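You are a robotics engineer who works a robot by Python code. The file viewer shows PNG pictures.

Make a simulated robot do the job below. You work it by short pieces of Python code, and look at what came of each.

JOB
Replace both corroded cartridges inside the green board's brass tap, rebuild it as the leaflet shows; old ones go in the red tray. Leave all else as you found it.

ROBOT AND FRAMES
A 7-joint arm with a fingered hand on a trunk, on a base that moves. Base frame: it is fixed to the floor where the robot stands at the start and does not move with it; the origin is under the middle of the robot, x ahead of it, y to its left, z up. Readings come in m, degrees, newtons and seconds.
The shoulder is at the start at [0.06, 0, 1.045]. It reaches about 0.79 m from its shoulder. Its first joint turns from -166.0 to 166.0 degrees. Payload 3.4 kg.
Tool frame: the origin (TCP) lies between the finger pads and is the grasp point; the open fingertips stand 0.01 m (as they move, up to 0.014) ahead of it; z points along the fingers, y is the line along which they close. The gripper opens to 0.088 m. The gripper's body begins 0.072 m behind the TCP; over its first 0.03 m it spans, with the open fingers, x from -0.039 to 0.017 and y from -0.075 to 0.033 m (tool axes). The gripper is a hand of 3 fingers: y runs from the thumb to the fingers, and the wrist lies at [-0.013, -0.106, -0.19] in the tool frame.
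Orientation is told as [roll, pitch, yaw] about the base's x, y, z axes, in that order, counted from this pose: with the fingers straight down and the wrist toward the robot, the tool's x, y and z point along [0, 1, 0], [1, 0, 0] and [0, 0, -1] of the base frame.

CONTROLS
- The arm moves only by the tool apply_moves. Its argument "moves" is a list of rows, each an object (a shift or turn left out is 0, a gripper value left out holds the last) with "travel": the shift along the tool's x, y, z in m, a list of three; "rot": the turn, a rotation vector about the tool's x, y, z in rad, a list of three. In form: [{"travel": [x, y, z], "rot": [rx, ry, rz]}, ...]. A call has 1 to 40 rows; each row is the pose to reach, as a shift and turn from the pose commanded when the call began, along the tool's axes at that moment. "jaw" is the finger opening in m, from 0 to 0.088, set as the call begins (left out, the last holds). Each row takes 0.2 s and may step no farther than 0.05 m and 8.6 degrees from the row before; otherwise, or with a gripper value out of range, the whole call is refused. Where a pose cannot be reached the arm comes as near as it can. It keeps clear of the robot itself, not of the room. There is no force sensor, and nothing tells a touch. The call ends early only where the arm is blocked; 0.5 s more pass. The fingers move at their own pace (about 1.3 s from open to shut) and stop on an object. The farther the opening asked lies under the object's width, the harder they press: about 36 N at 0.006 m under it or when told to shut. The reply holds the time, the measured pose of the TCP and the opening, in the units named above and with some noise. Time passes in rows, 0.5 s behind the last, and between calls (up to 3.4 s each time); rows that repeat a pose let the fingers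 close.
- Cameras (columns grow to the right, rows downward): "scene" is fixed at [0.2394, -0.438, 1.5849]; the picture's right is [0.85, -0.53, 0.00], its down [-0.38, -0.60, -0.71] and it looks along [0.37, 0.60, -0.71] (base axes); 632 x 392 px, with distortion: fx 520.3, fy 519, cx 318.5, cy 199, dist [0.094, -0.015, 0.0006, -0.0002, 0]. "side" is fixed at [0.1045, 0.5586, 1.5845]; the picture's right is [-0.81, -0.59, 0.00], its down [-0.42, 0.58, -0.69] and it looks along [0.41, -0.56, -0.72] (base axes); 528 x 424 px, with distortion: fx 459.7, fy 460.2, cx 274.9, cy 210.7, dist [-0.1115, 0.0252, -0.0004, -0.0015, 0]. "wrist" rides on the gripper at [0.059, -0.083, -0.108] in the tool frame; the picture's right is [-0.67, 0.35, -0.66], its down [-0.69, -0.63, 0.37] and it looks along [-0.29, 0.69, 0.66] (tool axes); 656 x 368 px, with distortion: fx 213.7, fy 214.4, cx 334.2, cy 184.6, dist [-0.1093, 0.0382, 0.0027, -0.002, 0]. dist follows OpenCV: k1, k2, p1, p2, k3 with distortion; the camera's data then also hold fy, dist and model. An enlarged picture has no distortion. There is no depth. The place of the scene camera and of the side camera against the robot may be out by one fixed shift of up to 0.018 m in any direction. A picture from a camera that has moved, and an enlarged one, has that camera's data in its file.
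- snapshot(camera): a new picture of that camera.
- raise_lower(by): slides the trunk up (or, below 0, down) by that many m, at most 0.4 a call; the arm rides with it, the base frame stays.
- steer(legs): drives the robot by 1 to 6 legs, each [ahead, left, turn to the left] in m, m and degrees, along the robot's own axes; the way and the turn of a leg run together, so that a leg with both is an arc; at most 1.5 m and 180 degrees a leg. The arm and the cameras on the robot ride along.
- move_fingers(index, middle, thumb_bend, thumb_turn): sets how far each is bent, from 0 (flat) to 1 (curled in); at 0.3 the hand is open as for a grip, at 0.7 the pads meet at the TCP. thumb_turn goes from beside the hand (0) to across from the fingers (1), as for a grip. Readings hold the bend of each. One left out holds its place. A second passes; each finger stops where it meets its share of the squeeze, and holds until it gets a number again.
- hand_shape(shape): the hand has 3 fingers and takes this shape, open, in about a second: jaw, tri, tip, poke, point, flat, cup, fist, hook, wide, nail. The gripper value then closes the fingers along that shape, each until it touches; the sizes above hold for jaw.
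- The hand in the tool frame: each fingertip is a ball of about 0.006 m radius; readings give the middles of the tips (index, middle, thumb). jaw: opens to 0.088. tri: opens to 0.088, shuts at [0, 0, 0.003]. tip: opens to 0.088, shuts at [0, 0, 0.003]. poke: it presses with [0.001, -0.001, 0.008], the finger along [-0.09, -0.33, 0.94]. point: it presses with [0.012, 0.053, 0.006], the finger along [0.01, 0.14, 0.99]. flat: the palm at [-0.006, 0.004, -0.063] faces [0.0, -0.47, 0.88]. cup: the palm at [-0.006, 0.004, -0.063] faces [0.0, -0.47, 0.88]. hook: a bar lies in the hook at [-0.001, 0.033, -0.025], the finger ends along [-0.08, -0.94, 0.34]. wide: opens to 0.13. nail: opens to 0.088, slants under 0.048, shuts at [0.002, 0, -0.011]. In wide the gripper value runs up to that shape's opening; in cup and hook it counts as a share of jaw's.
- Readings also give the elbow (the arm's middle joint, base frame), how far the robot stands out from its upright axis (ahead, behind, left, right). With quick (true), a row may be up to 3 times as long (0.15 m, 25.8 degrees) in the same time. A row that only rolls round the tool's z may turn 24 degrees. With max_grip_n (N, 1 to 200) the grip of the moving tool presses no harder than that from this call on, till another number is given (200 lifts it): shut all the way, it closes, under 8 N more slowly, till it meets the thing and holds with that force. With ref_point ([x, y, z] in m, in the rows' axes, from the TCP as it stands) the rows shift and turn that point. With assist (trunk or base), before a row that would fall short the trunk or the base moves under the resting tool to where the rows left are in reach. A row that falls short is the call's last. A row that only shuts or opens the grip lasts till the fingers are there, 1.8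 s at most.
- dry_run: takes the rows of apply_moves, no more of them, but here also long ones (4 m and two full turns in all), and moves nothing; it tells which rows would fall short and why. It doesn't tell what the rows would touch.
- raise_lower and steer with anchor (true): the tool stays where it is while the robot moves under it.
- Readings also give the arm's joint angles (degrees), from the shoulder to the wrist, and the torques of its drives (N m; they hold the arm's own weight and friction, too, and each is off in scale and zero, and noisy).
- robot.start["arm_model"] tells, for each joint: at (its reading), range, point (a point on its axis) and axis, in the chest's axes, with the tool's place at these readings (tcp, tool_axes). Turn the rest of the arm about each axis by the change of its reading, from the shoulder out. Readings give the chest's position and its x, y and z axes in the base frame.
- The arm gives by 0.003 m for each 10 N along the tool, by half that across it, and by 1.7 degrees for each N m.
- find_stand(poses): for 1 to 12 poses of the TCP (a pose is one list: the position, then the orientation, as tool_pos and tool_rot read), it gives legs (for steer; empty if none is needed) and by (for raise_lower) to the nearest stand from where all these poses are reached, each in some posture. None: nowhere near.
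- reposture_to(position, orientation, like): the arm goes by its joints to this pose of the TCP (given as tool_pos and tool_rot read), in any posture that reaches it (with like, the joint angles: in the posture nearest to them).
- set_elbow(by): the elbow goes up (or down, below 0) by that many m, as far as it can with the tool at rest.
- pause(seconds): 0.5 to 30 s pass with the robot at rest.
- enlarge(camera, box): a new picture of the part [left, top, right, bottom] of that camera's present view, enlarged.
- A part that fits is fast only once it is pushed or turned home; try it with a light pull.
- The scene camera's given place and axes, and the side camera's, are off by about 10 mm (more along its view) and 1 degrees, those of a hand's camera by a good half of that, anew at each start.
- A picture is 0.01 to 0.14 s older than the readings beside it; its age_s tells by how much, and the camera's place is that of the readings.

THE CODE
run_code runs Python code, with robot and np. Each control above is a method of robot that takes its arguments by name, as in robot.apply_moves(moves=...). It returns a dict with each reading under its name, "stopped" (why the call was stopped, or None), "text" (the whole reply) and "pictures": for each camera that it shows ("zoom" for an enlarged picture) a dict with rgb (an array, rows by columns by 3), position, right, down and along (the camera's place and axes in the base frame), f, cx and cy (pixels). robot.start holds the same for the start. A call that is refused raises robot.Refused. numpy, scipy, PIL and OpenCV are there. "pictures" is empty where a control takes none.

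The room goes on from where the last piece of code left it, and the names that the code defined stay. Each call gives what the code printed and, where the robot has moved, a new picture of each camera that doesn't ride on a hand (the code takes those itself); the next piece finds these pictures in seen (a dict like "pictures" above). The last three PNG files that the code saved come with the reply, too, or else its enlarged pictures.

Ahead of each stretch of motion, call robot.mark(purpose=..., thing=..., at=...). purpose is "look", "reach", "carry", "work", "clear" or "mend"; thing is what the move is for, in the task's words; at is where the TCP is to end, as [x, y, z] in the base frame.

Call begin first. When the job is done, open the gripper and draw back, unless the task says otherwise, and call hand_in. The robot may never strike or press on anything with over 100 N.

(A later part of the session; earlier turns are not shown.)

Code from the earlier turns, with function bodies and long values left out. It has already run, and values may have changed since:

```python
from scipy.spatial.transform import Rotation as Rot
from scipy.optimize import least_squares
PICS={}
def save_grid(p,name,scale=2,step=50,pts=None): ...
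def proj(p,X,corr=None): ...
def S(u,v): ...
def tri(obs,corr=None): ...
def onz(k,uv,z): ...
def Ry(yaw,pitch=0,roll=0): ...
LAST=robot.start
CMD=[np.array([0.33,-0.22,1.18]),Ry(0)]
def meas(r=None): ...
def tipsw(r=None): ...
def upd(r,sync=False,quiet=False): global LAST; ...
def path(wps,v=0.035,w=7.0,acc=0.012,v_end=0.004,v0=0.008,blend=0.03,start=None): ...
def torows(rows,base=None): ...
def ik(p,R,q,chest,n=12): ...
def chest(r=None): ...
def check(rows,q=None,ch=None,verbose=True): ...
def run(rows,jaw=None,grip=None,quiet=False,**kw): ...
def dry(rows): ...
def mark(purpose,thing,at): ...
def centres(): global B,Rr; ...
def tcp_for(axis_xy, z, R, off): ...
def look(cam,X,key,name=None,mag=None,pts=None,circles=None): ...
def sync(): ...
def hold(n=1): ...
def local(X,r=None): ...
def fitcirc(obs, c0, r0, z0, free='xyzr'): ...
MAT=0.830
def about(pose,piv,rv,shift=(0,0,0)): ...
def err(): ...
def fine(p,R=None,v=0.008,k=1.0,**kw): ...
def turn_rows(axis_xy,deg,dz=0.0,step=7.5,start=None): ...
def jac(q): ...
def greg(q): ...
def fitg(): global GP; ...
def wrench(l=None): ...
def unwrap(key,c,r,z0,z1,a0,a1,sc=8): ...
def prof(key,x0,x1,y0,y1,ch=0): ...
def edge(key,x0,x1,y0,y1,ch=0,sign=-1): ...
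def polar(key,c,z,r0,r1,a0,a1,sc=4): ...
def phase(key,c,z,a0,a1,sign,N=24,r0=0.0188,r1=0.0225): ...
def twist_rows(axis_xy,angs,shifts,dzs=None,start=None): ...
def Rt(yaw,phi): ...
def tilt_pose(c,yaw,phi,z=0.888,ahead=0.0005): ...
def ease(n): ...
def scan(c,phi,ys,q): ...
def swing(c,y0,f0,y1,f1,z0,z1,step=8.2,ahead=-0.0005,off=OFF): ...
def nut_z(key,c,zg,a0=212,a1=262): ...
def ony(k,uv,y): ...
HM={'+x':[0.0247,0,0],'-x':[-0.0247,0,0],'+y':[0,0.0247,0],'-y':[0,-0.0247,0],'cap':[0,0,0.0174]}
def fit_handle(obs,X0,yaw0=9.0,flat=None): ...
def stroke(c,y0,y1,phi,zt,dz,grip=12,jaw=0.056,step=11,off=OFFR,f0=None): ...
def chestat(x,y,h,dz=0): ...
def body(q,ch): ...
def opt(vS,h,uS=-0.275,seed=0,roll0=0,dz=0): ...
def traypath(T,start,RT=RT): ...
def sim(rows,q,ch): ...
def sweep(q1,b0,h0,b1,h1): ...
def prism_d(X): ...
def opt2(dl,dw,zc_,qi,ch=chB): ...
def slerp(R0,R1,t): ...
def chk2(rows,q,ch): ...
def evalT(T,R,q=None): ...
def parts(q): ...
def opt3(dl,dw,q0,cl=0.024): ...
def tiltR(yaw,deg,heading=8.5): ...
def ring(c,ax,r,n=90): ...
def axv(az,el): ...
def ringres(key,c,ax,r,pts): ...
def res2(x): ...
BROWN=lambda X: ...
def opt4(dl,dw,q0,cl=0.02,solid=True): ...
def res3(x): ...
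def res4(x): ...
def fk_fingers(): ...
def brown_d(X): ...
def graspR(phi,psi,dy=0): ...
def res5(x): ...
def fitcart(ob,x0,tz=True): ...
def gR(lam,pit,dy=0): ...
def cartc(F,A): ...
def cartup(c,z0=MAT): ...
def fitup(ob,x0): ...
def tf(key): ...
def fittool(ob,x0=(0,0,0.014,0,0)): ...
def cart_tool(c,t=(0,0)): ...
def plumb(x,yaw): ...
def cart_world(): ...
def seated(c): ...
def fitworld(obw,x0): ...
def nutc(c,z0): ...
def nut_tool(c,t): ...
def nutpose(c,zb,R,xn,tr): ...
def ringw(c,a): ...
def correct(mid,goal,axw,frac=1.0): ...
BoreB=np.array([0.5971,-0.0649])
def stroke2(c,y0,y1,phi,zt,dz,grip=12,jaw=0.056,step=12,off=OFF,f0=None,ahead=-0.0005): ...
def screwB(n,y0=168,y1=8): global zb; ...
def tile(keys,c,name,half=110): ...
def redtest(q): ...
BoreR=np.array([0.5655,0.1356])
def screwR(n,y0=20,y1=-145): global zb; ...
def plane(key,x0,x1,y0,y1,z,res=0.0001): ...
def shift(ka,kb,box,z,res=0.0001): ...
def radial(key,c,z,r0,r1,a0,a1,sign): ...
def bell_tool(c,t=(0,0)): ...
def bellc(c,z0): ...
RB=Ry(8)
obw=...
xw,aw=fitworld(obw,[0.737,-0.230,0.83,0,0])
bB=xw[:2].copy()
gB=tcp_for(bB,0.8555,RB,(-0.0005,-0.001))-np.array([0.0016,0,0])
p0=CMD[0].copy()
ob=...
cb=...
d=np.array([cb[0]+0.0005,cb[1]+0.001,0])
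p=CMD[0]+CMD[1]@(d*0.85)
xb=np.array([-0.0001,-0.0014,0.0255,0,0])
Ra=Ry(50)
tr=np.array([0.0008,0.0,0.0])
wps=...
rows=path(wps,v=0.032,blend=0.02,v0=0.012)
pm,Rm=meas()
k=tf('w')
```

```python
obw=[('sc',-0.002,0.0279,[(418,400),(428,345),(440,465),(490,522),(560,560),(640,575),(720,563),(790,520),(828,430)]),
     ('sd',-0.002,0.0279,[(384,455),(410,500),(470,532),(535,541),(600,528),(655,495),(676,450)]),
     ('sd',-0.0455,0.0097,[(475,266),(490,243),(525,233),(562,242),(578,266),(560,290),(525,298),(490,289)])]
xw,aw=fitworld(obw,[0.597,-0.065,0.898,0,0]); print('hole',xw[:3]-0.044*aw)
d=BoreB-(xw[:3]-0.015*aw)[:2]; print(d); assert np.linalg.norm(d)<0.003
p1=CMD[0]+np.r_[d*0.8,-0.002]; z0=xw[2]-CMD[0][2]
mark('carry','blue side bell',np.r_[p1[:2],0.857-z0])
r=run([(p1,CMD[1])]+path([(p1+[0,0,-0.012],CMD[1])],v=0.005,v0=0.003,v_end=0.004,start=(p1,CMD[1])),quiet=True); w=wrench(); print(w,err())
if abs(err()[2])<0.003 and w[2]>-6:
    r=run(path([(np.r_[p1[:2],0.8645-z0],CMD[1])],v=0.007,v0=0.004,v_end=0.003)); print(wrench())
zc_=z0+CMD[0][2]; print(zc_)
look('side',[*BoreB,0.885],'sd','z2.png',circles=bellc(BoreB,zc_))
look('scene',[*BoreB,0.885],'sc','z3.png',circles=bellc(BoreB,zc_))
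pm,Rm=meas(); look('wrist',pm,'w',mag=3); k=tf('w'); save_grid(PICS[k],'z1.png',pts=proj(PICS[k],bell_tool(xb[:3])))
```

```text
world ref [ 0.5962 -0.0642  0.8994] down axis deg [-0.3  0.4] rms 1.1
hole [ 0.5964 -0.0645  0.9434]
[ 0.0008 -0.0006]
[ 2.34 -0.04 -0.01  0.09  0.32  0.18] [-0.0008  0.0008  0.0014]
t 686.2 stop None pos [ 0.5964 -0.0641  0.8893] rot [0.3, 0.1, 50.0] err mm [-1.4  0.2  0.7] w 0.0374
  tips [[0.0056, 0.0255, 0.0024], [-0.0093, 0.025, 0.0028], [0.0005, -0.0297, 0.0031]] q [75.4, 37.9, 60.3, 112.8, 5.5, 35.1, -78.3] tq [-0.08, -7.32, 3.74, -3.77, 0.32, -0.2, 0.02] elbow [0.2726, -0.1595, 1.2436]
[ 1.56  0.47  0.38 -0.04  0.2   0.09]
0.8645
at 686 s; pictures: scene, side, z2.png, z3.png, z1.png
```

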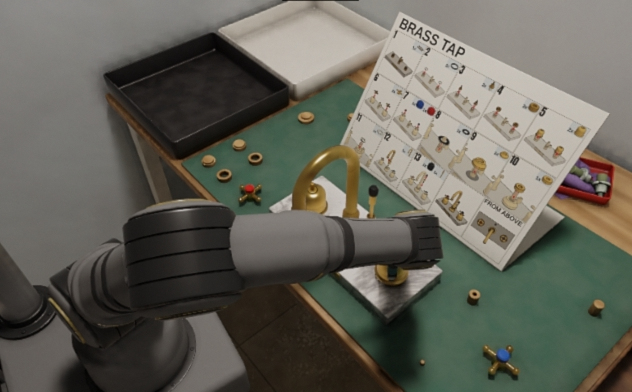

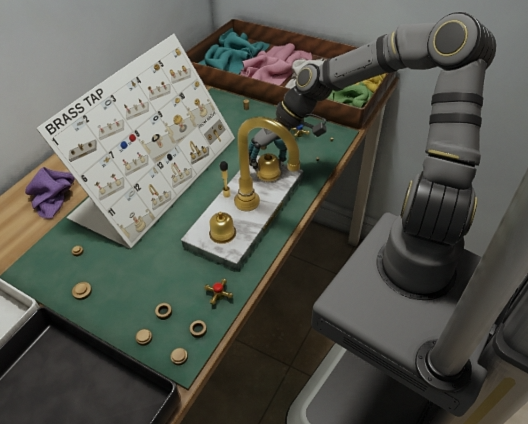

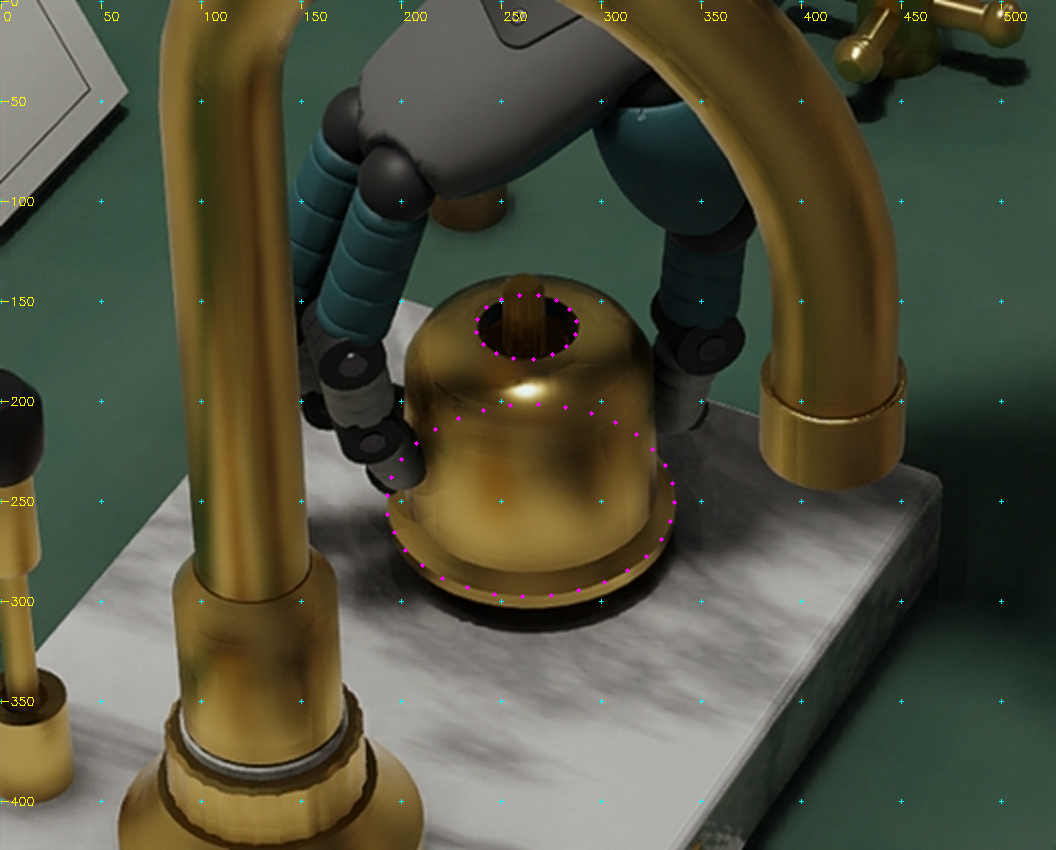

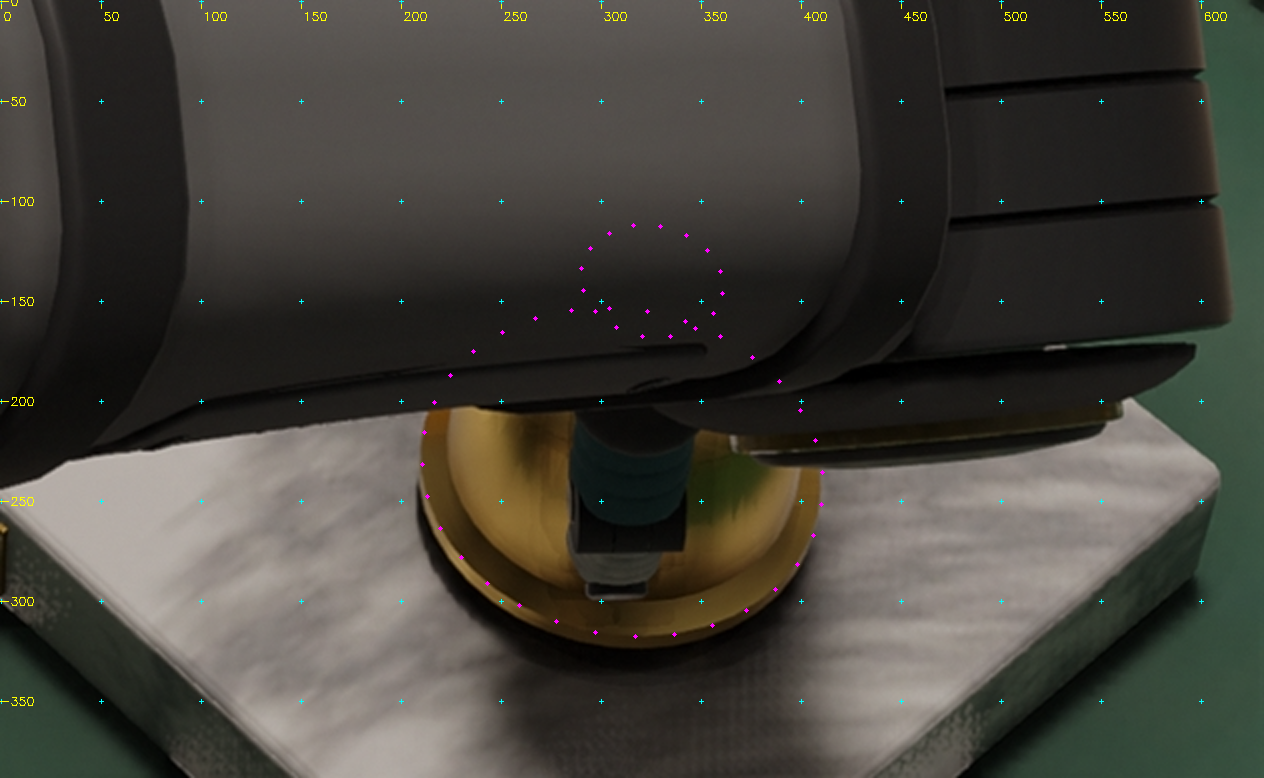

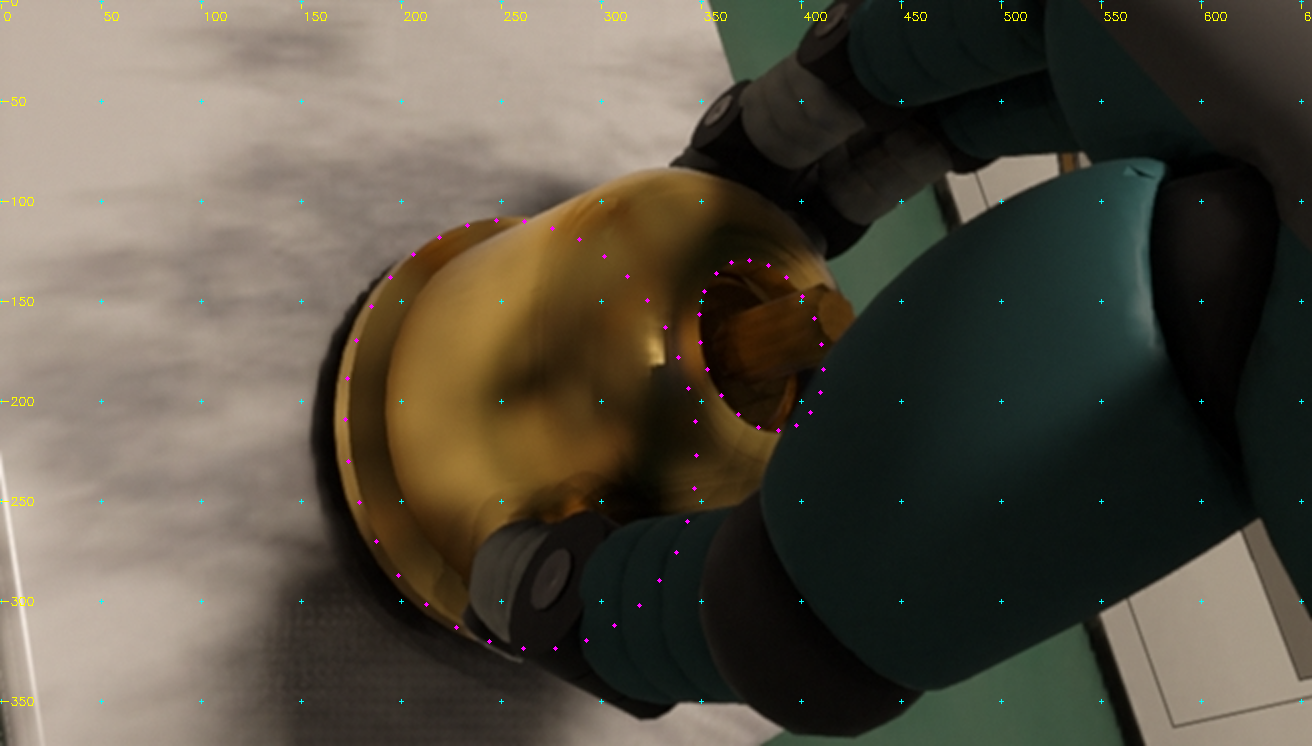

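```python
r=run(path([(CMD[0]+[0.0001,-0.0001,-0.0083],CMD[1])],v=0.003,v0=0.003,v_end=0.0015)); print(wrench())
look('side',[*BoreB,0.885],'sd','z2.png',circles=bellc(BoreB,0.858))
hB=np.array([0.645,-0.267])
look('scene',[*hB,0.85],'hs','z3.png')
look('side',[*hB,0.85],'hd','z1.png')
```

```text
t 687.1 stop None pos [ 0.5978 -0.0628  0.8827] rot [0.2, -0.1, 49.9] err mm [-0.1  1.6  2.4] w 0.0374
  tips [[0.0056, 0.0255, 0.0024], [-0.0093, 0.025, 0.0028], [0.0005, -0.0297, 0.0031]] q [74.6, 38.8, 59.4, 112.9, 5.0, 34.2, -78.5] tq [-0.27, -6.83, 2.72, -3.43, 0.03, -0.14, 0.05] elbow [0.2779, -0.1601, 1.2356]
[ 4.06 -0.41 -3.46  0.03  0.78  0.3 ]
at 687 s; pictures: scene, side, z2.png, z3.png, z1.png
```

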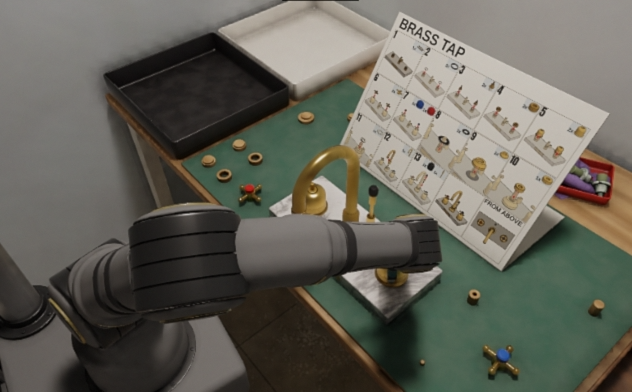

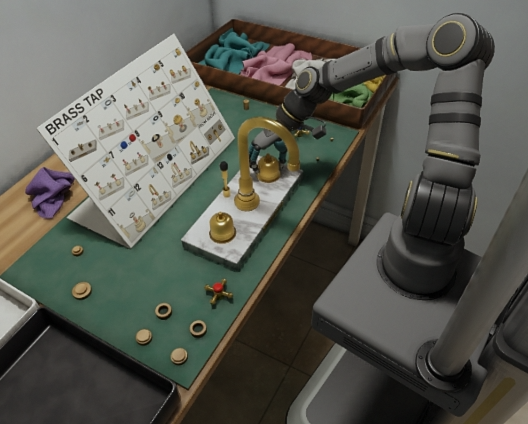

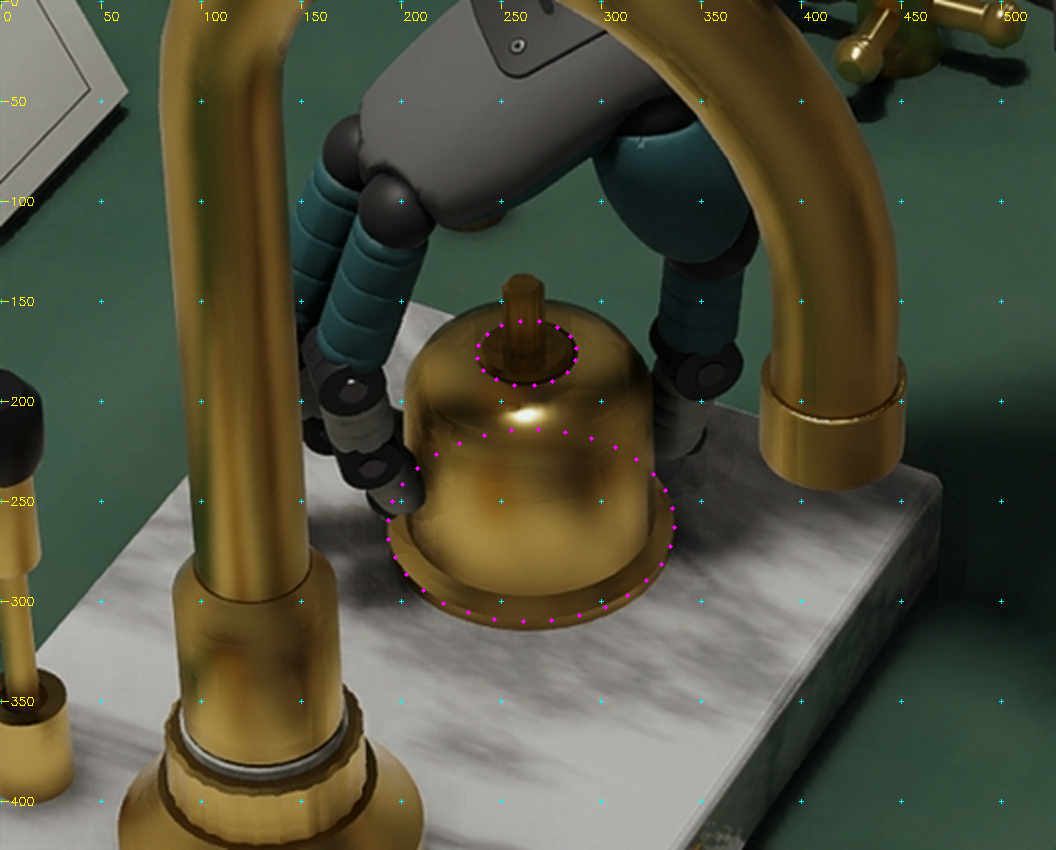

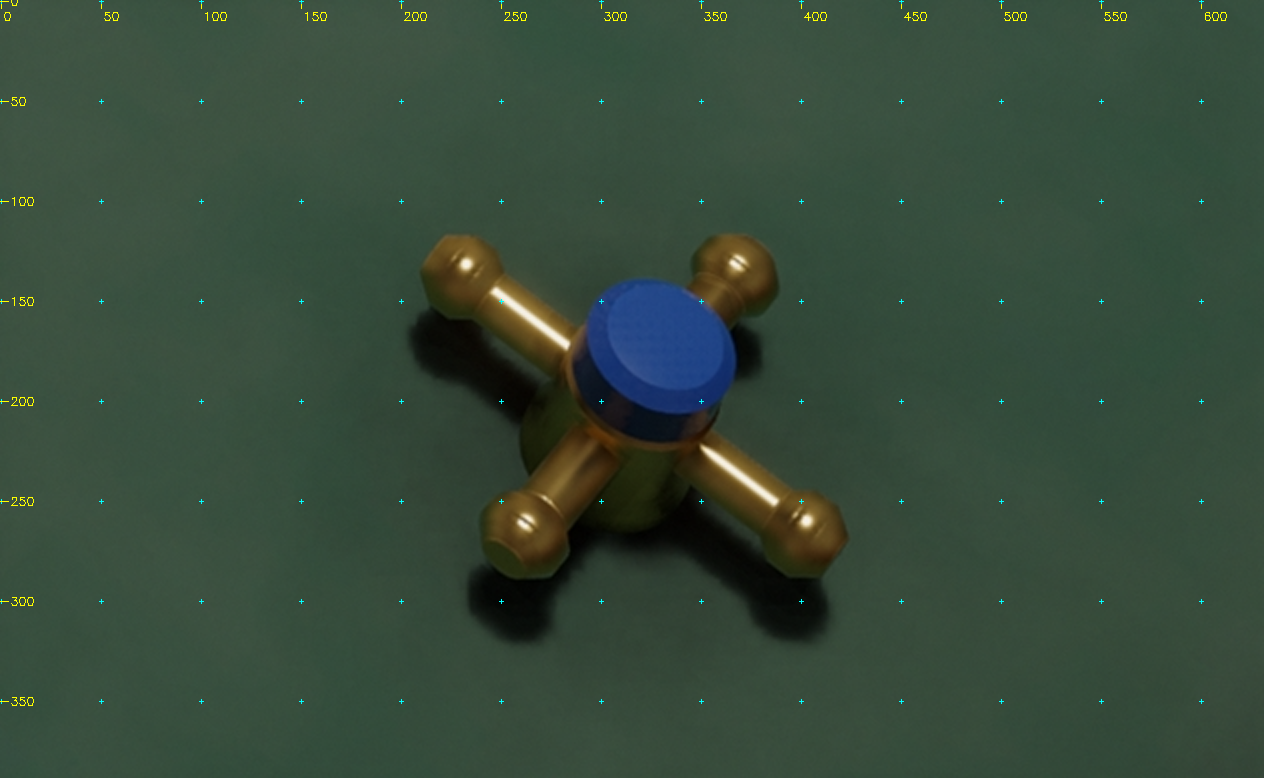

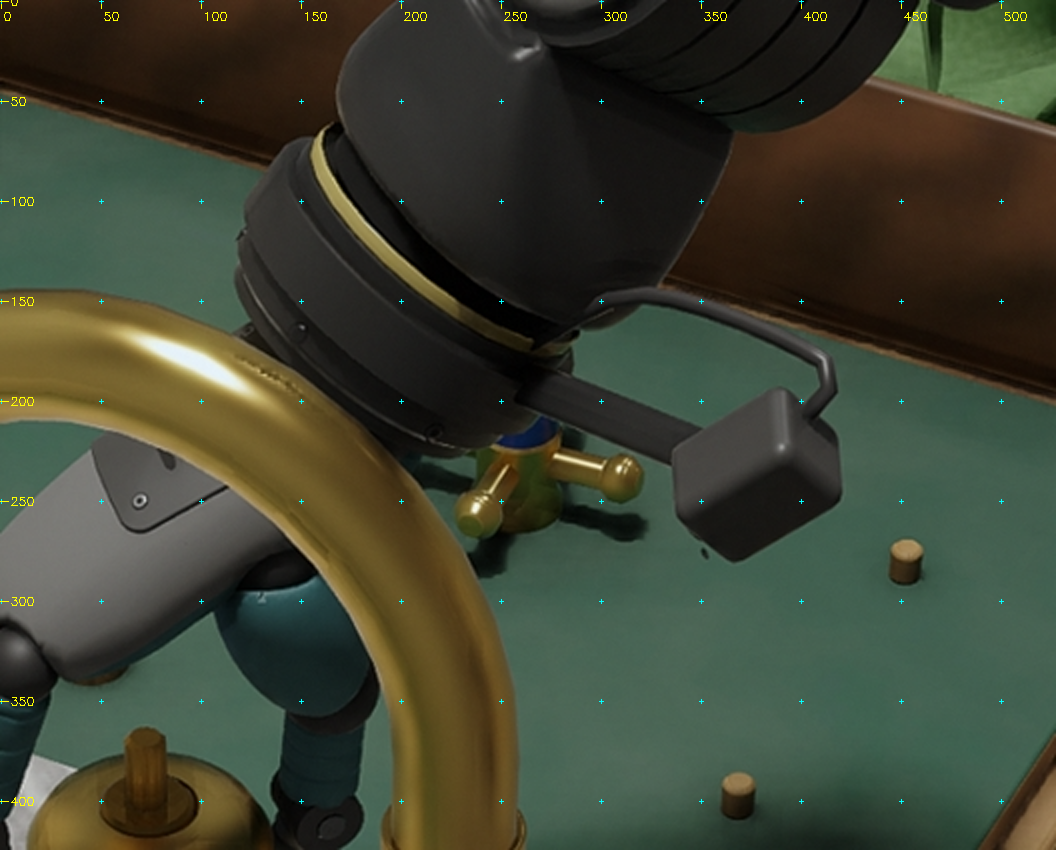

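```python
print(HM)
for uv in [(461,276),(735,276),(804,533),(525,533)]: print(onz('hs',S(*uv),0.8457))
for uv in [(479,513),(620,478)]: print(onz('hd',S(*uv),0.8457))
print(tri([('hs',S(461,276)),('hd',S(479,513))]),tri([('hs',S(525,533)),('hd',S(620,478))]))
P=np.array([onz('hs',S(*uv),0.8457) for uv in [(461,276),(735,276),(804,533),(525,533)]]); c=P.mean(0); print(c,np.degrees(np.arctan2(P[:,1]-c[1],P[:,0]-c[0])),np.linalg.norm(P-c,axis=1))
for z in (0.861,0.862,0.863,0.864):
    print(z,fitcirc([('hs',[(607,322),(620,290),(650,282),(700,305),(723,352),(710,382),(675,390),(630,367)])],c,0.007,z,'xyr')[0],fitcirc([('hs',[(587,330),(600,295),(595,362),(630,400),(680,413),(722,397),(736,360)])],c,0.009,z,'xyr')[0])
for z in (0.852,0.853,0.854,0.855): print(z,fitcirc([('hs',[(573,375),(590,412),(625,436),(665,443),(700,433)])],c,0.009,z,'r')[0])
for z in (0.83,): print(z,fitcirc([('hs',[(520,440),(527,470),(590,526),(630,531),(665,515)])],c,0.009,z,'xyr')[0])
```

```text
{'+x': [0.0247, 0, 0], '-x': [-0.0247, 0, 0], '+y': [0, 0.0247, 0], '-y': [0, -0.0247, 0], 'cap': [0, 0, 0.0174]}
[ 0.64   -0.2427  0.8457]
[ 0.6695 -0.2613  0.8457]
[ 0.6513 -0.2906  0.8457]
[ 0.6221 -0.2722  0.8457]
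[ 0.6395 -0.2405  0.8457]
[ 0.6213 -0.2692  0.8457]
(array([ 0.6407, -0.2423,  0.8441]), np.float64(0.00010197161343649857)) (array([ 0.6231, -0.2717,  0.8435]), np.float64(0.00017231723690360848))
[ 0.6457 -0.2667  0.8457] [ 103.4157   12.7868  -76.9094 -166.8546] [0.0247 0.0244 0.0245 0.0242]
0.861 {'x': 0.6471, 'y': -0.266, 'z': 0.861, 'r': 0.0071} {'x': 0.6458, 'y': -0.2667, 'z': 0.861, 'r': 0.009}
0.862 {'x': 0.6466, 'y': -0.2662, 'z': 0.862, 'r': 0.0071} {'x': 0.6452, 'y': -0.2669, 'z': 0.862, 'r': 0.009}
0.863 {'x': 0.646, 'y': -0.2665, 'z': 0.863, 'r': 0.0071} {'x': 0.6447, 'y': -0.2672, 'z': 0.863, 'r': 0.009}
0.864 {'x': 0.6454, 'y': -0.2667, 'z': 0.864, 'r': 0.0071} {'x': 0.6441, 'y': -0.2674, 'z': 0.864, 'r': 0.009}
0.852 {'x': 0.6457, 'y': -0.2667, 'z': 0.852, 'r': 0.0087}
0.853 {'x': 0.6457, 'y': -0.2667, 'z': 0.853, 'r': 0.0091}
0.854 {'x': 0.6457, 'y': -0.2667, 'z': 0.854, 'r': 0.0095}
0.855 {'x': 0.6457, 'y': -0.2667, 'z': 0.855, 'r': 0.01}
0.83 {'x': 0.6461, 'y': -0.2664, 'z': 0.83, 'r': 0.0101}
at 687 s; pictures: none, as the robot has not moved
```

```python
hB=np.array([0.6461,-0.2665]); RH=Ry(58)
def hand_pts(c,R=np.eye(3),balls=True):
    """handle drawn from the middle of its ball plane c, R: z up"""
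    c=np.array(c); a=R[:,2]; out=[ring(c+0.0155*a,a,0.009,20),ring(c+0.0175*a,a,0.007,12),ring(c-0.015*a,a,0.0097,20)]
    if balls: out.append(np.array([c+0.0245*s*R[:,i] for i in (0,1) for s in (1,-1)]))
    return np.vstack(out)
Rz=lambda d: Rot.from_euler('z',d,degrees=True).as_matrix()
p0=CMD[0].copy()
mark('clear','blue side bell',p0+[0,0,0.055])
run([(p0+[0,0,0.002],CMD[1])]*3+path([(p0+[0.002,-0.004,0.06],CMD[1])],v=0.02,v0=0.006,v_end=0.015,start=(p0+[0,0,0.002],CMD[1])),jaw=0.068,quiet=True)
gH=tcp_for(hB,0.8595,RH,(-0.001,0))-np.array([0.0003,-0.0003,0])
rows=path([([0.612,-0.12,0.952],Ry(53)),(gH+[-0.004,0.015,0.06],RH),(gH+[0,0,0.035],RH),(gH+[0,0,0.009],RH)],v=0.035,blend=0.03,v0=0.015); check(rows)
mark('reach','blue cross handle',gH)
run(rows,jaw=0.034,grip=7)
pm,Rm=meas()
look('wrist',pm+Rm@[0,0,0.015],'w','z1.png',mag=3,pts=hand_pts([*hB,0.845],Rz(13)))
look('scene',[*hB,0.855],'sc','z3.png',pts=np.vstack([hand_pts([*hB,0.845],Rz(13)),tipsw()]))
look('side',[*hB,0.855],'sd','z2.png',pts=np.vstack([hand_pts([*hB,0.845],Rz(13)),tipsw()]))
```

```text
rows 10 clear {'spout': (0.07, 0, 1), 'leaf': (0.127, 9, 1), 'knob': (0.072, 0, 1)} ikerr 0.0002 q [ 64.  68.  48.  54.  -7.  73. -94.] elbow [ 0.3326 -0.2129  1.1222]
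t 691.5 stop None pos [ 0.6438 -0.2655  0.8694] rot [0.1, 0.2, 57.9] err mm [-1.2  0.2  0.9] w 0.0335
  tips [[0.005, 0.0226, 0.003], [-0.0089, 0.0224, 0.0034], [0.0, -0.0228, 0.0033]] q [63.7, 67.3, 47.2, 54.5, -6.3, 72.5, -94.6] tq [0.2, -13.18, 3.44, -3.59, 0.36, -0.06, -0.01] elbow [0.3342, -0.2122, 1.127]
at 692 s; pictures: scene, side, z1.png, z3.png, z2.png
```

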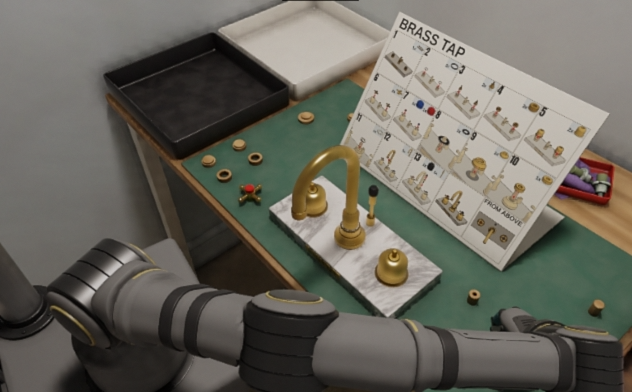

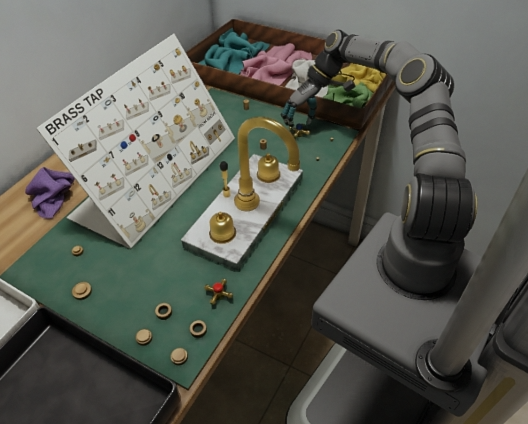

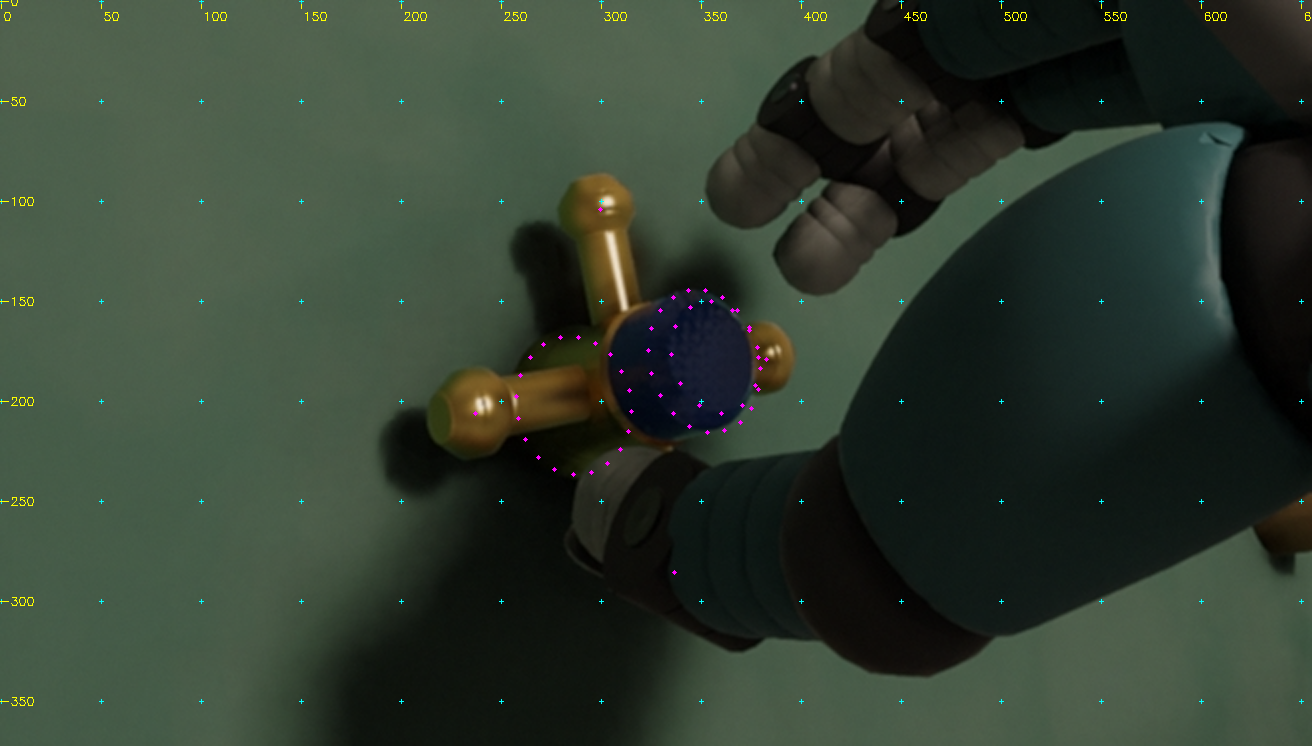

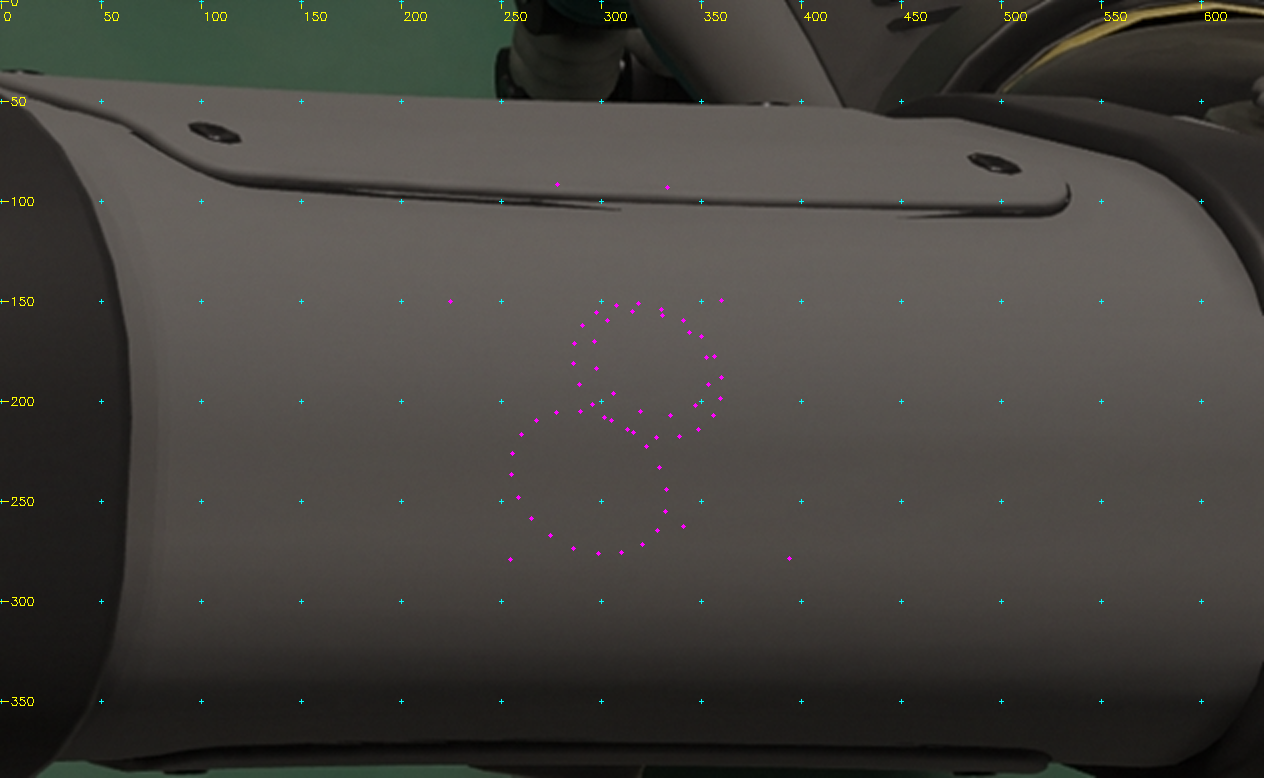

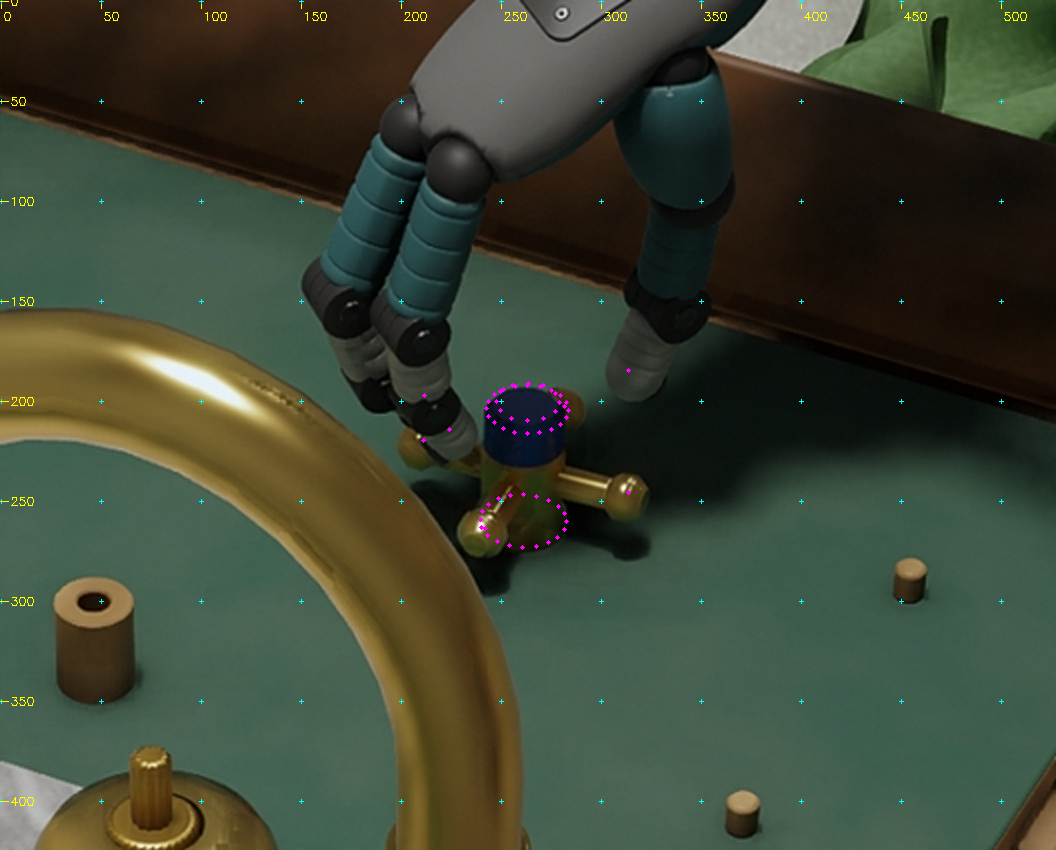

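```python
def fit_h_tool(balls,rings,x0,fix=None,w=1.0):
    """x: ball-plane middle (tool), tilt x,y of the down axis, turn (deg) of the arms about it. balls: [(key,quarter,(u,v))]; rings: [(key,s down,r,pts)]"""
    def frame(x):
        a=np.array([x[3],x[4],1.]); a/=np.linalg.norm(a); e1=np.cross([0,1,0],a); e1/=np.linalg.norm(e1); return a,e1,np.cross(a,e1)
    def res(x):
        a,e1,e2=frame(x); out=[]
        for k,qd,uv in balls:
            t=np.radians(x[5]+90*qd); X=x[:3]+0.0245*(np.cos(t)*e1+np.sin(t)*e2); out+=list(proj(PICS[k+'T'],X)*2+1-np.array(uv))
        for k,s,r_,pts in rings: out+=ringres(k+'T',x[:3]+s*a,a,r_,pts)
        if fix is not None: out+=[(x[i]-v)*s_ for i,(v,s_) in fix.items()]
        return out
    so=least_squares(res,x0,x_scale=[1e-3]*3+[0.03]*2+[1]); x=so.x; a,_,_=frame(x)
    print('tool: middle',np.round(x[:3],4),'tilt',np.round(np.degrees(x[3:5]),1),'arms',round(x[5],1),'rms',round(so.fun.std(),1),'cap mid',np.round(x[:3]-0.0115*a,4),'bottom',np.round(x[:3]+0.015*a,4)); return x
def h_tool(x):
    a=np.array([x[3],x[4],1.]); a/=np.linalg.norm(a); e1=np.cross([0,1,0],a); e1/=np.linalg.norm(e1); e2=np.cross(a,e1); t=np.radians(x[5])
    u=np.cos(t)*e1+np.sin(t)*e2; return hand_pts(x[:3],np.c_[u,np.cross(-a,u),-a])
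tf('w'); print(local([*hB,0.845]))
xh=fit_h_tool([('w',0,(596,207)),('w',3,(472,412)),('w',1,(764,357))],[('w',-0.0155,0.009,[(690,291),(725,305),(747,340),(752,380),(735,418),(700,433)]),('w',-0.0075,0.009,[(609,350),(620,320),(615,395),(640,427)])],[-0.002,0,0.0244,0,0,45],fix={3:(0,2000),4:(0,2000)})
xh2=fit_h_tool([('w',0,(596,207)),('w',3,(472,412)),('w',1,(764,357))],[('w',-0.0155,0.009,[(690,291),(725,305),(747,340),(752,380),(735,418),(700,433)]),('w',-0.0075,0.009,[(609,350),(620,320),(615,395),(640,427)])],[-0.002,0,0.0244,0,0,45],fix={3:(0,2000),4:(0,2000),2:(0.0244,1e5)})
save_grid(PICS['wT'],'z1.png',pts=proj(PICS['wT'],h_tool(xh)))
```

```text
[-0.0025  0.0005  0.0244]
tool: middle [-0.0024  0.0015  0.0244] tilt [-0.  0.] arms 44.8 rms 1.9 cap mid [-0.0024  0.0015  0.0129] bottom [-0.0024  0.0015  0.0394]
tool: middle [-0.0023  0.0015  0.0244] tilt [0. 0.] arms 44.8 rms 1.8 cap mid [-0.0023  0.0015  0.0129] bottom [-0.0023  0.0015  0.0394]
at 692 s; pictures: z1.png
```

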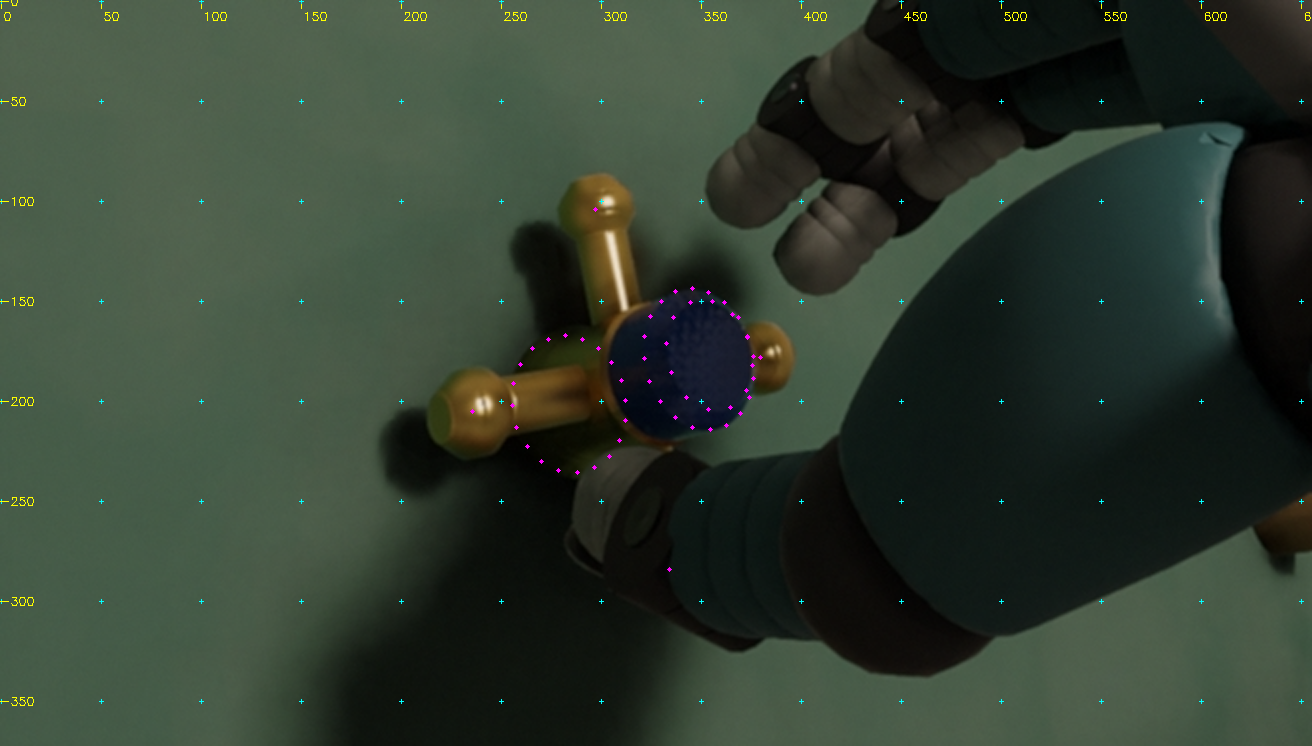

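```python
p=CMD[0]+CMD[1]@np.array([-0.0015,0.0011,0.0102])
r=run(path([(p,CMD[1])],v=0.006,v0=0.005,v_end=0.002))
pm,Rm=meas()
look('wrist',pm+Rm@[0,0,0.010],'w',mag=3); k=tf('w'); save_grid(PICS[k],'z1.png',pts=proj(PICS[k],h_tool(np.array([-0.0007,0,0.0142,0,0,45]))))
look('side',[*hB,0.855],'sd','z2.png',pts=np.vstack([hand_pts([*hB,0.845],Rz(13)),tipsw()]))
```

```text
t 692.3 stop None pos [ 0.6442 -0.266   0.8592] rot [0.1, 0.2, 57.9] err mm [-2.6 -0.5  0.9] w 0.0335
  tips [[0.005, 0.0226, 0.003], [-0.0089, 0.0224, 0.0034], [0.0, -0.0228, 0.0033]] q [63.3, 68.5, 46.8, 54.1, -6.5, 71.8, -95.0] tq [-0.04, -13.17, 3.26, -3.39, 0.38, -0.04, 0.0] elbow [0.3339, -0.2124, 1.1195]
at 692 s; pictures: scene, side, z1.png, z2.png
```

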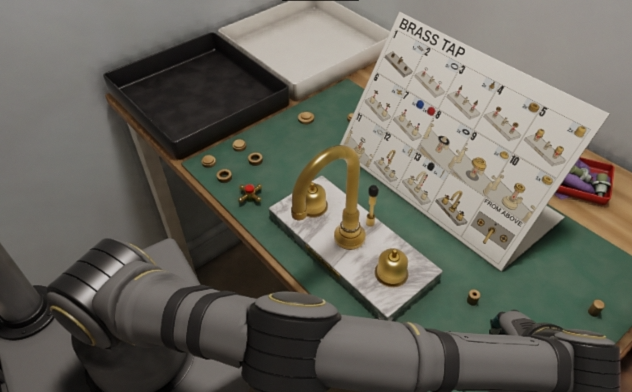

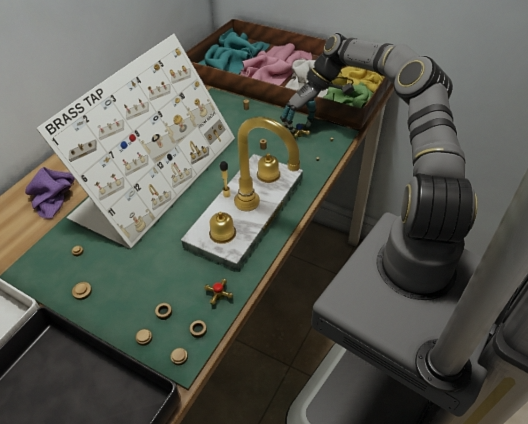

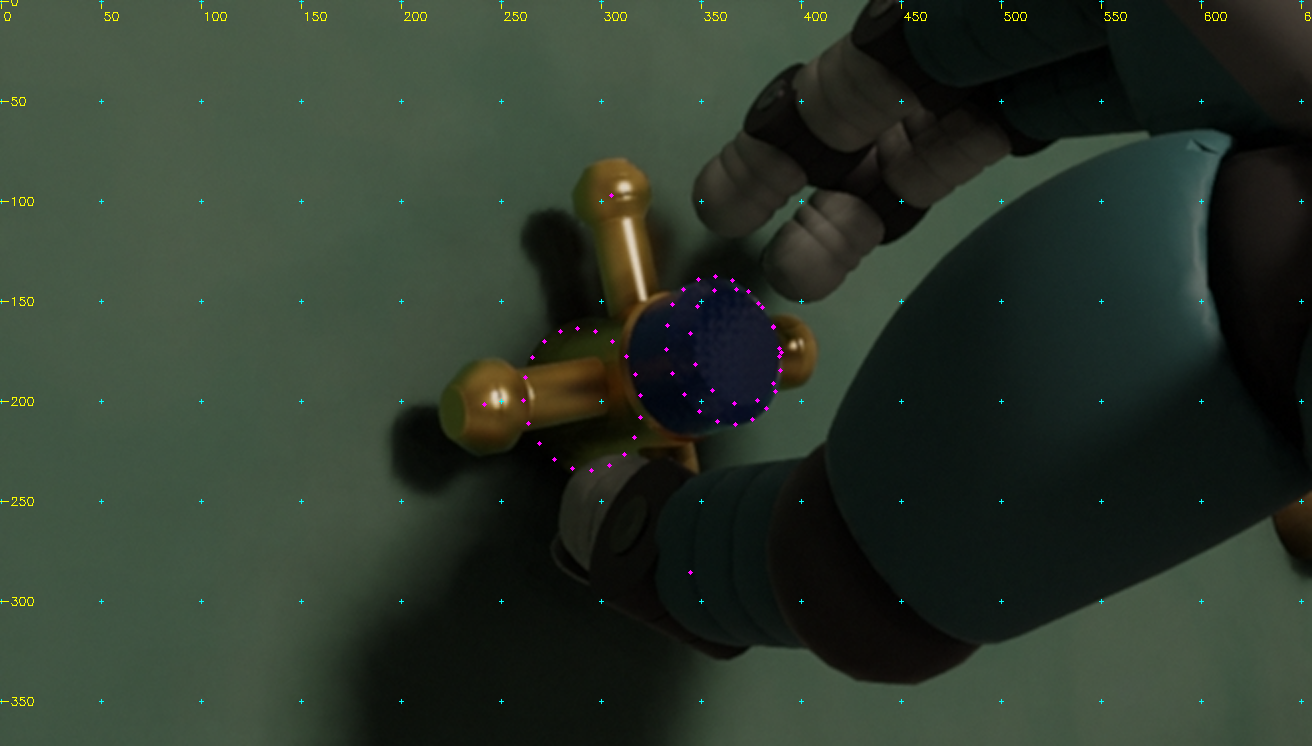

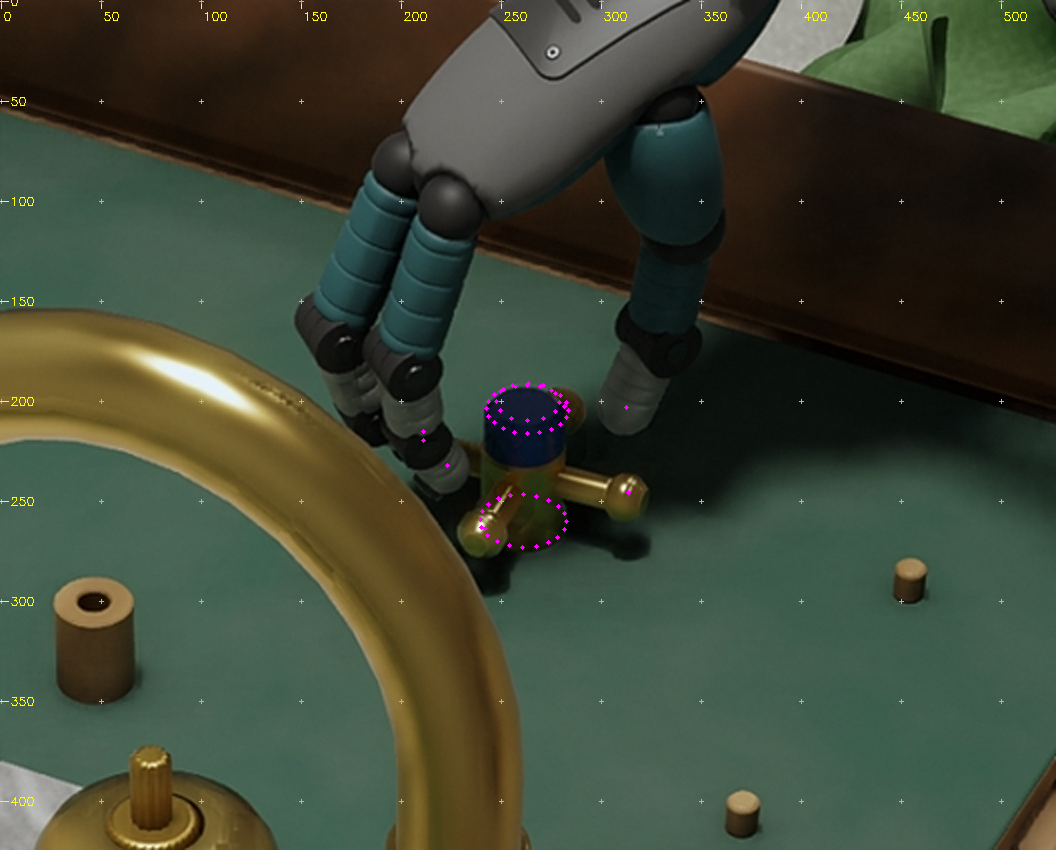

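```python
r=robot.move_fingers(index=0.648,middle=0.666,thumb_bend=0.646); upd(r); print(r['bend'])
pm,Rm=meas()
look('wrist',pm+Rm@[0,0,0.010],'w',mag=3); k=tf('w'); save_grid(PICS[k],'z1.png',pts=proj(PICS[k],h_tool(np.array([-0.0007,0,0.0142,0,0,45]))))
look('side',[*hB,0.855],'sd','z2.png',pts=np.vstack([hand_pts([*hB,0.845],Rz(13)),tipsw()]))
```

```text
t 693.7 stop None pos [ 0.6442 -0.2659  0.8591] rot [0.1, 0.2, 57.9] err mm [-2.6 -0.4  0.8] w 0.0123
  tips [[0.0049, 0.0127, 0.0036], [-0.0091, 0.0126, 0.004], [0.0006, -0.0131, 0.0025]] q [63.3, 68.5, 46.8, 54.2, -6.5, 71.8, -95.0] tq [0.2, -13.65, 3.4, -3.6, 0.36, 0.06, 0.05] elbow [0.3339, -0.2124, 1.1195]
[0.64, 0.64, 0.62, 1.0]
at 694 s; pictures: scene, side, z1.png, z2.png
```

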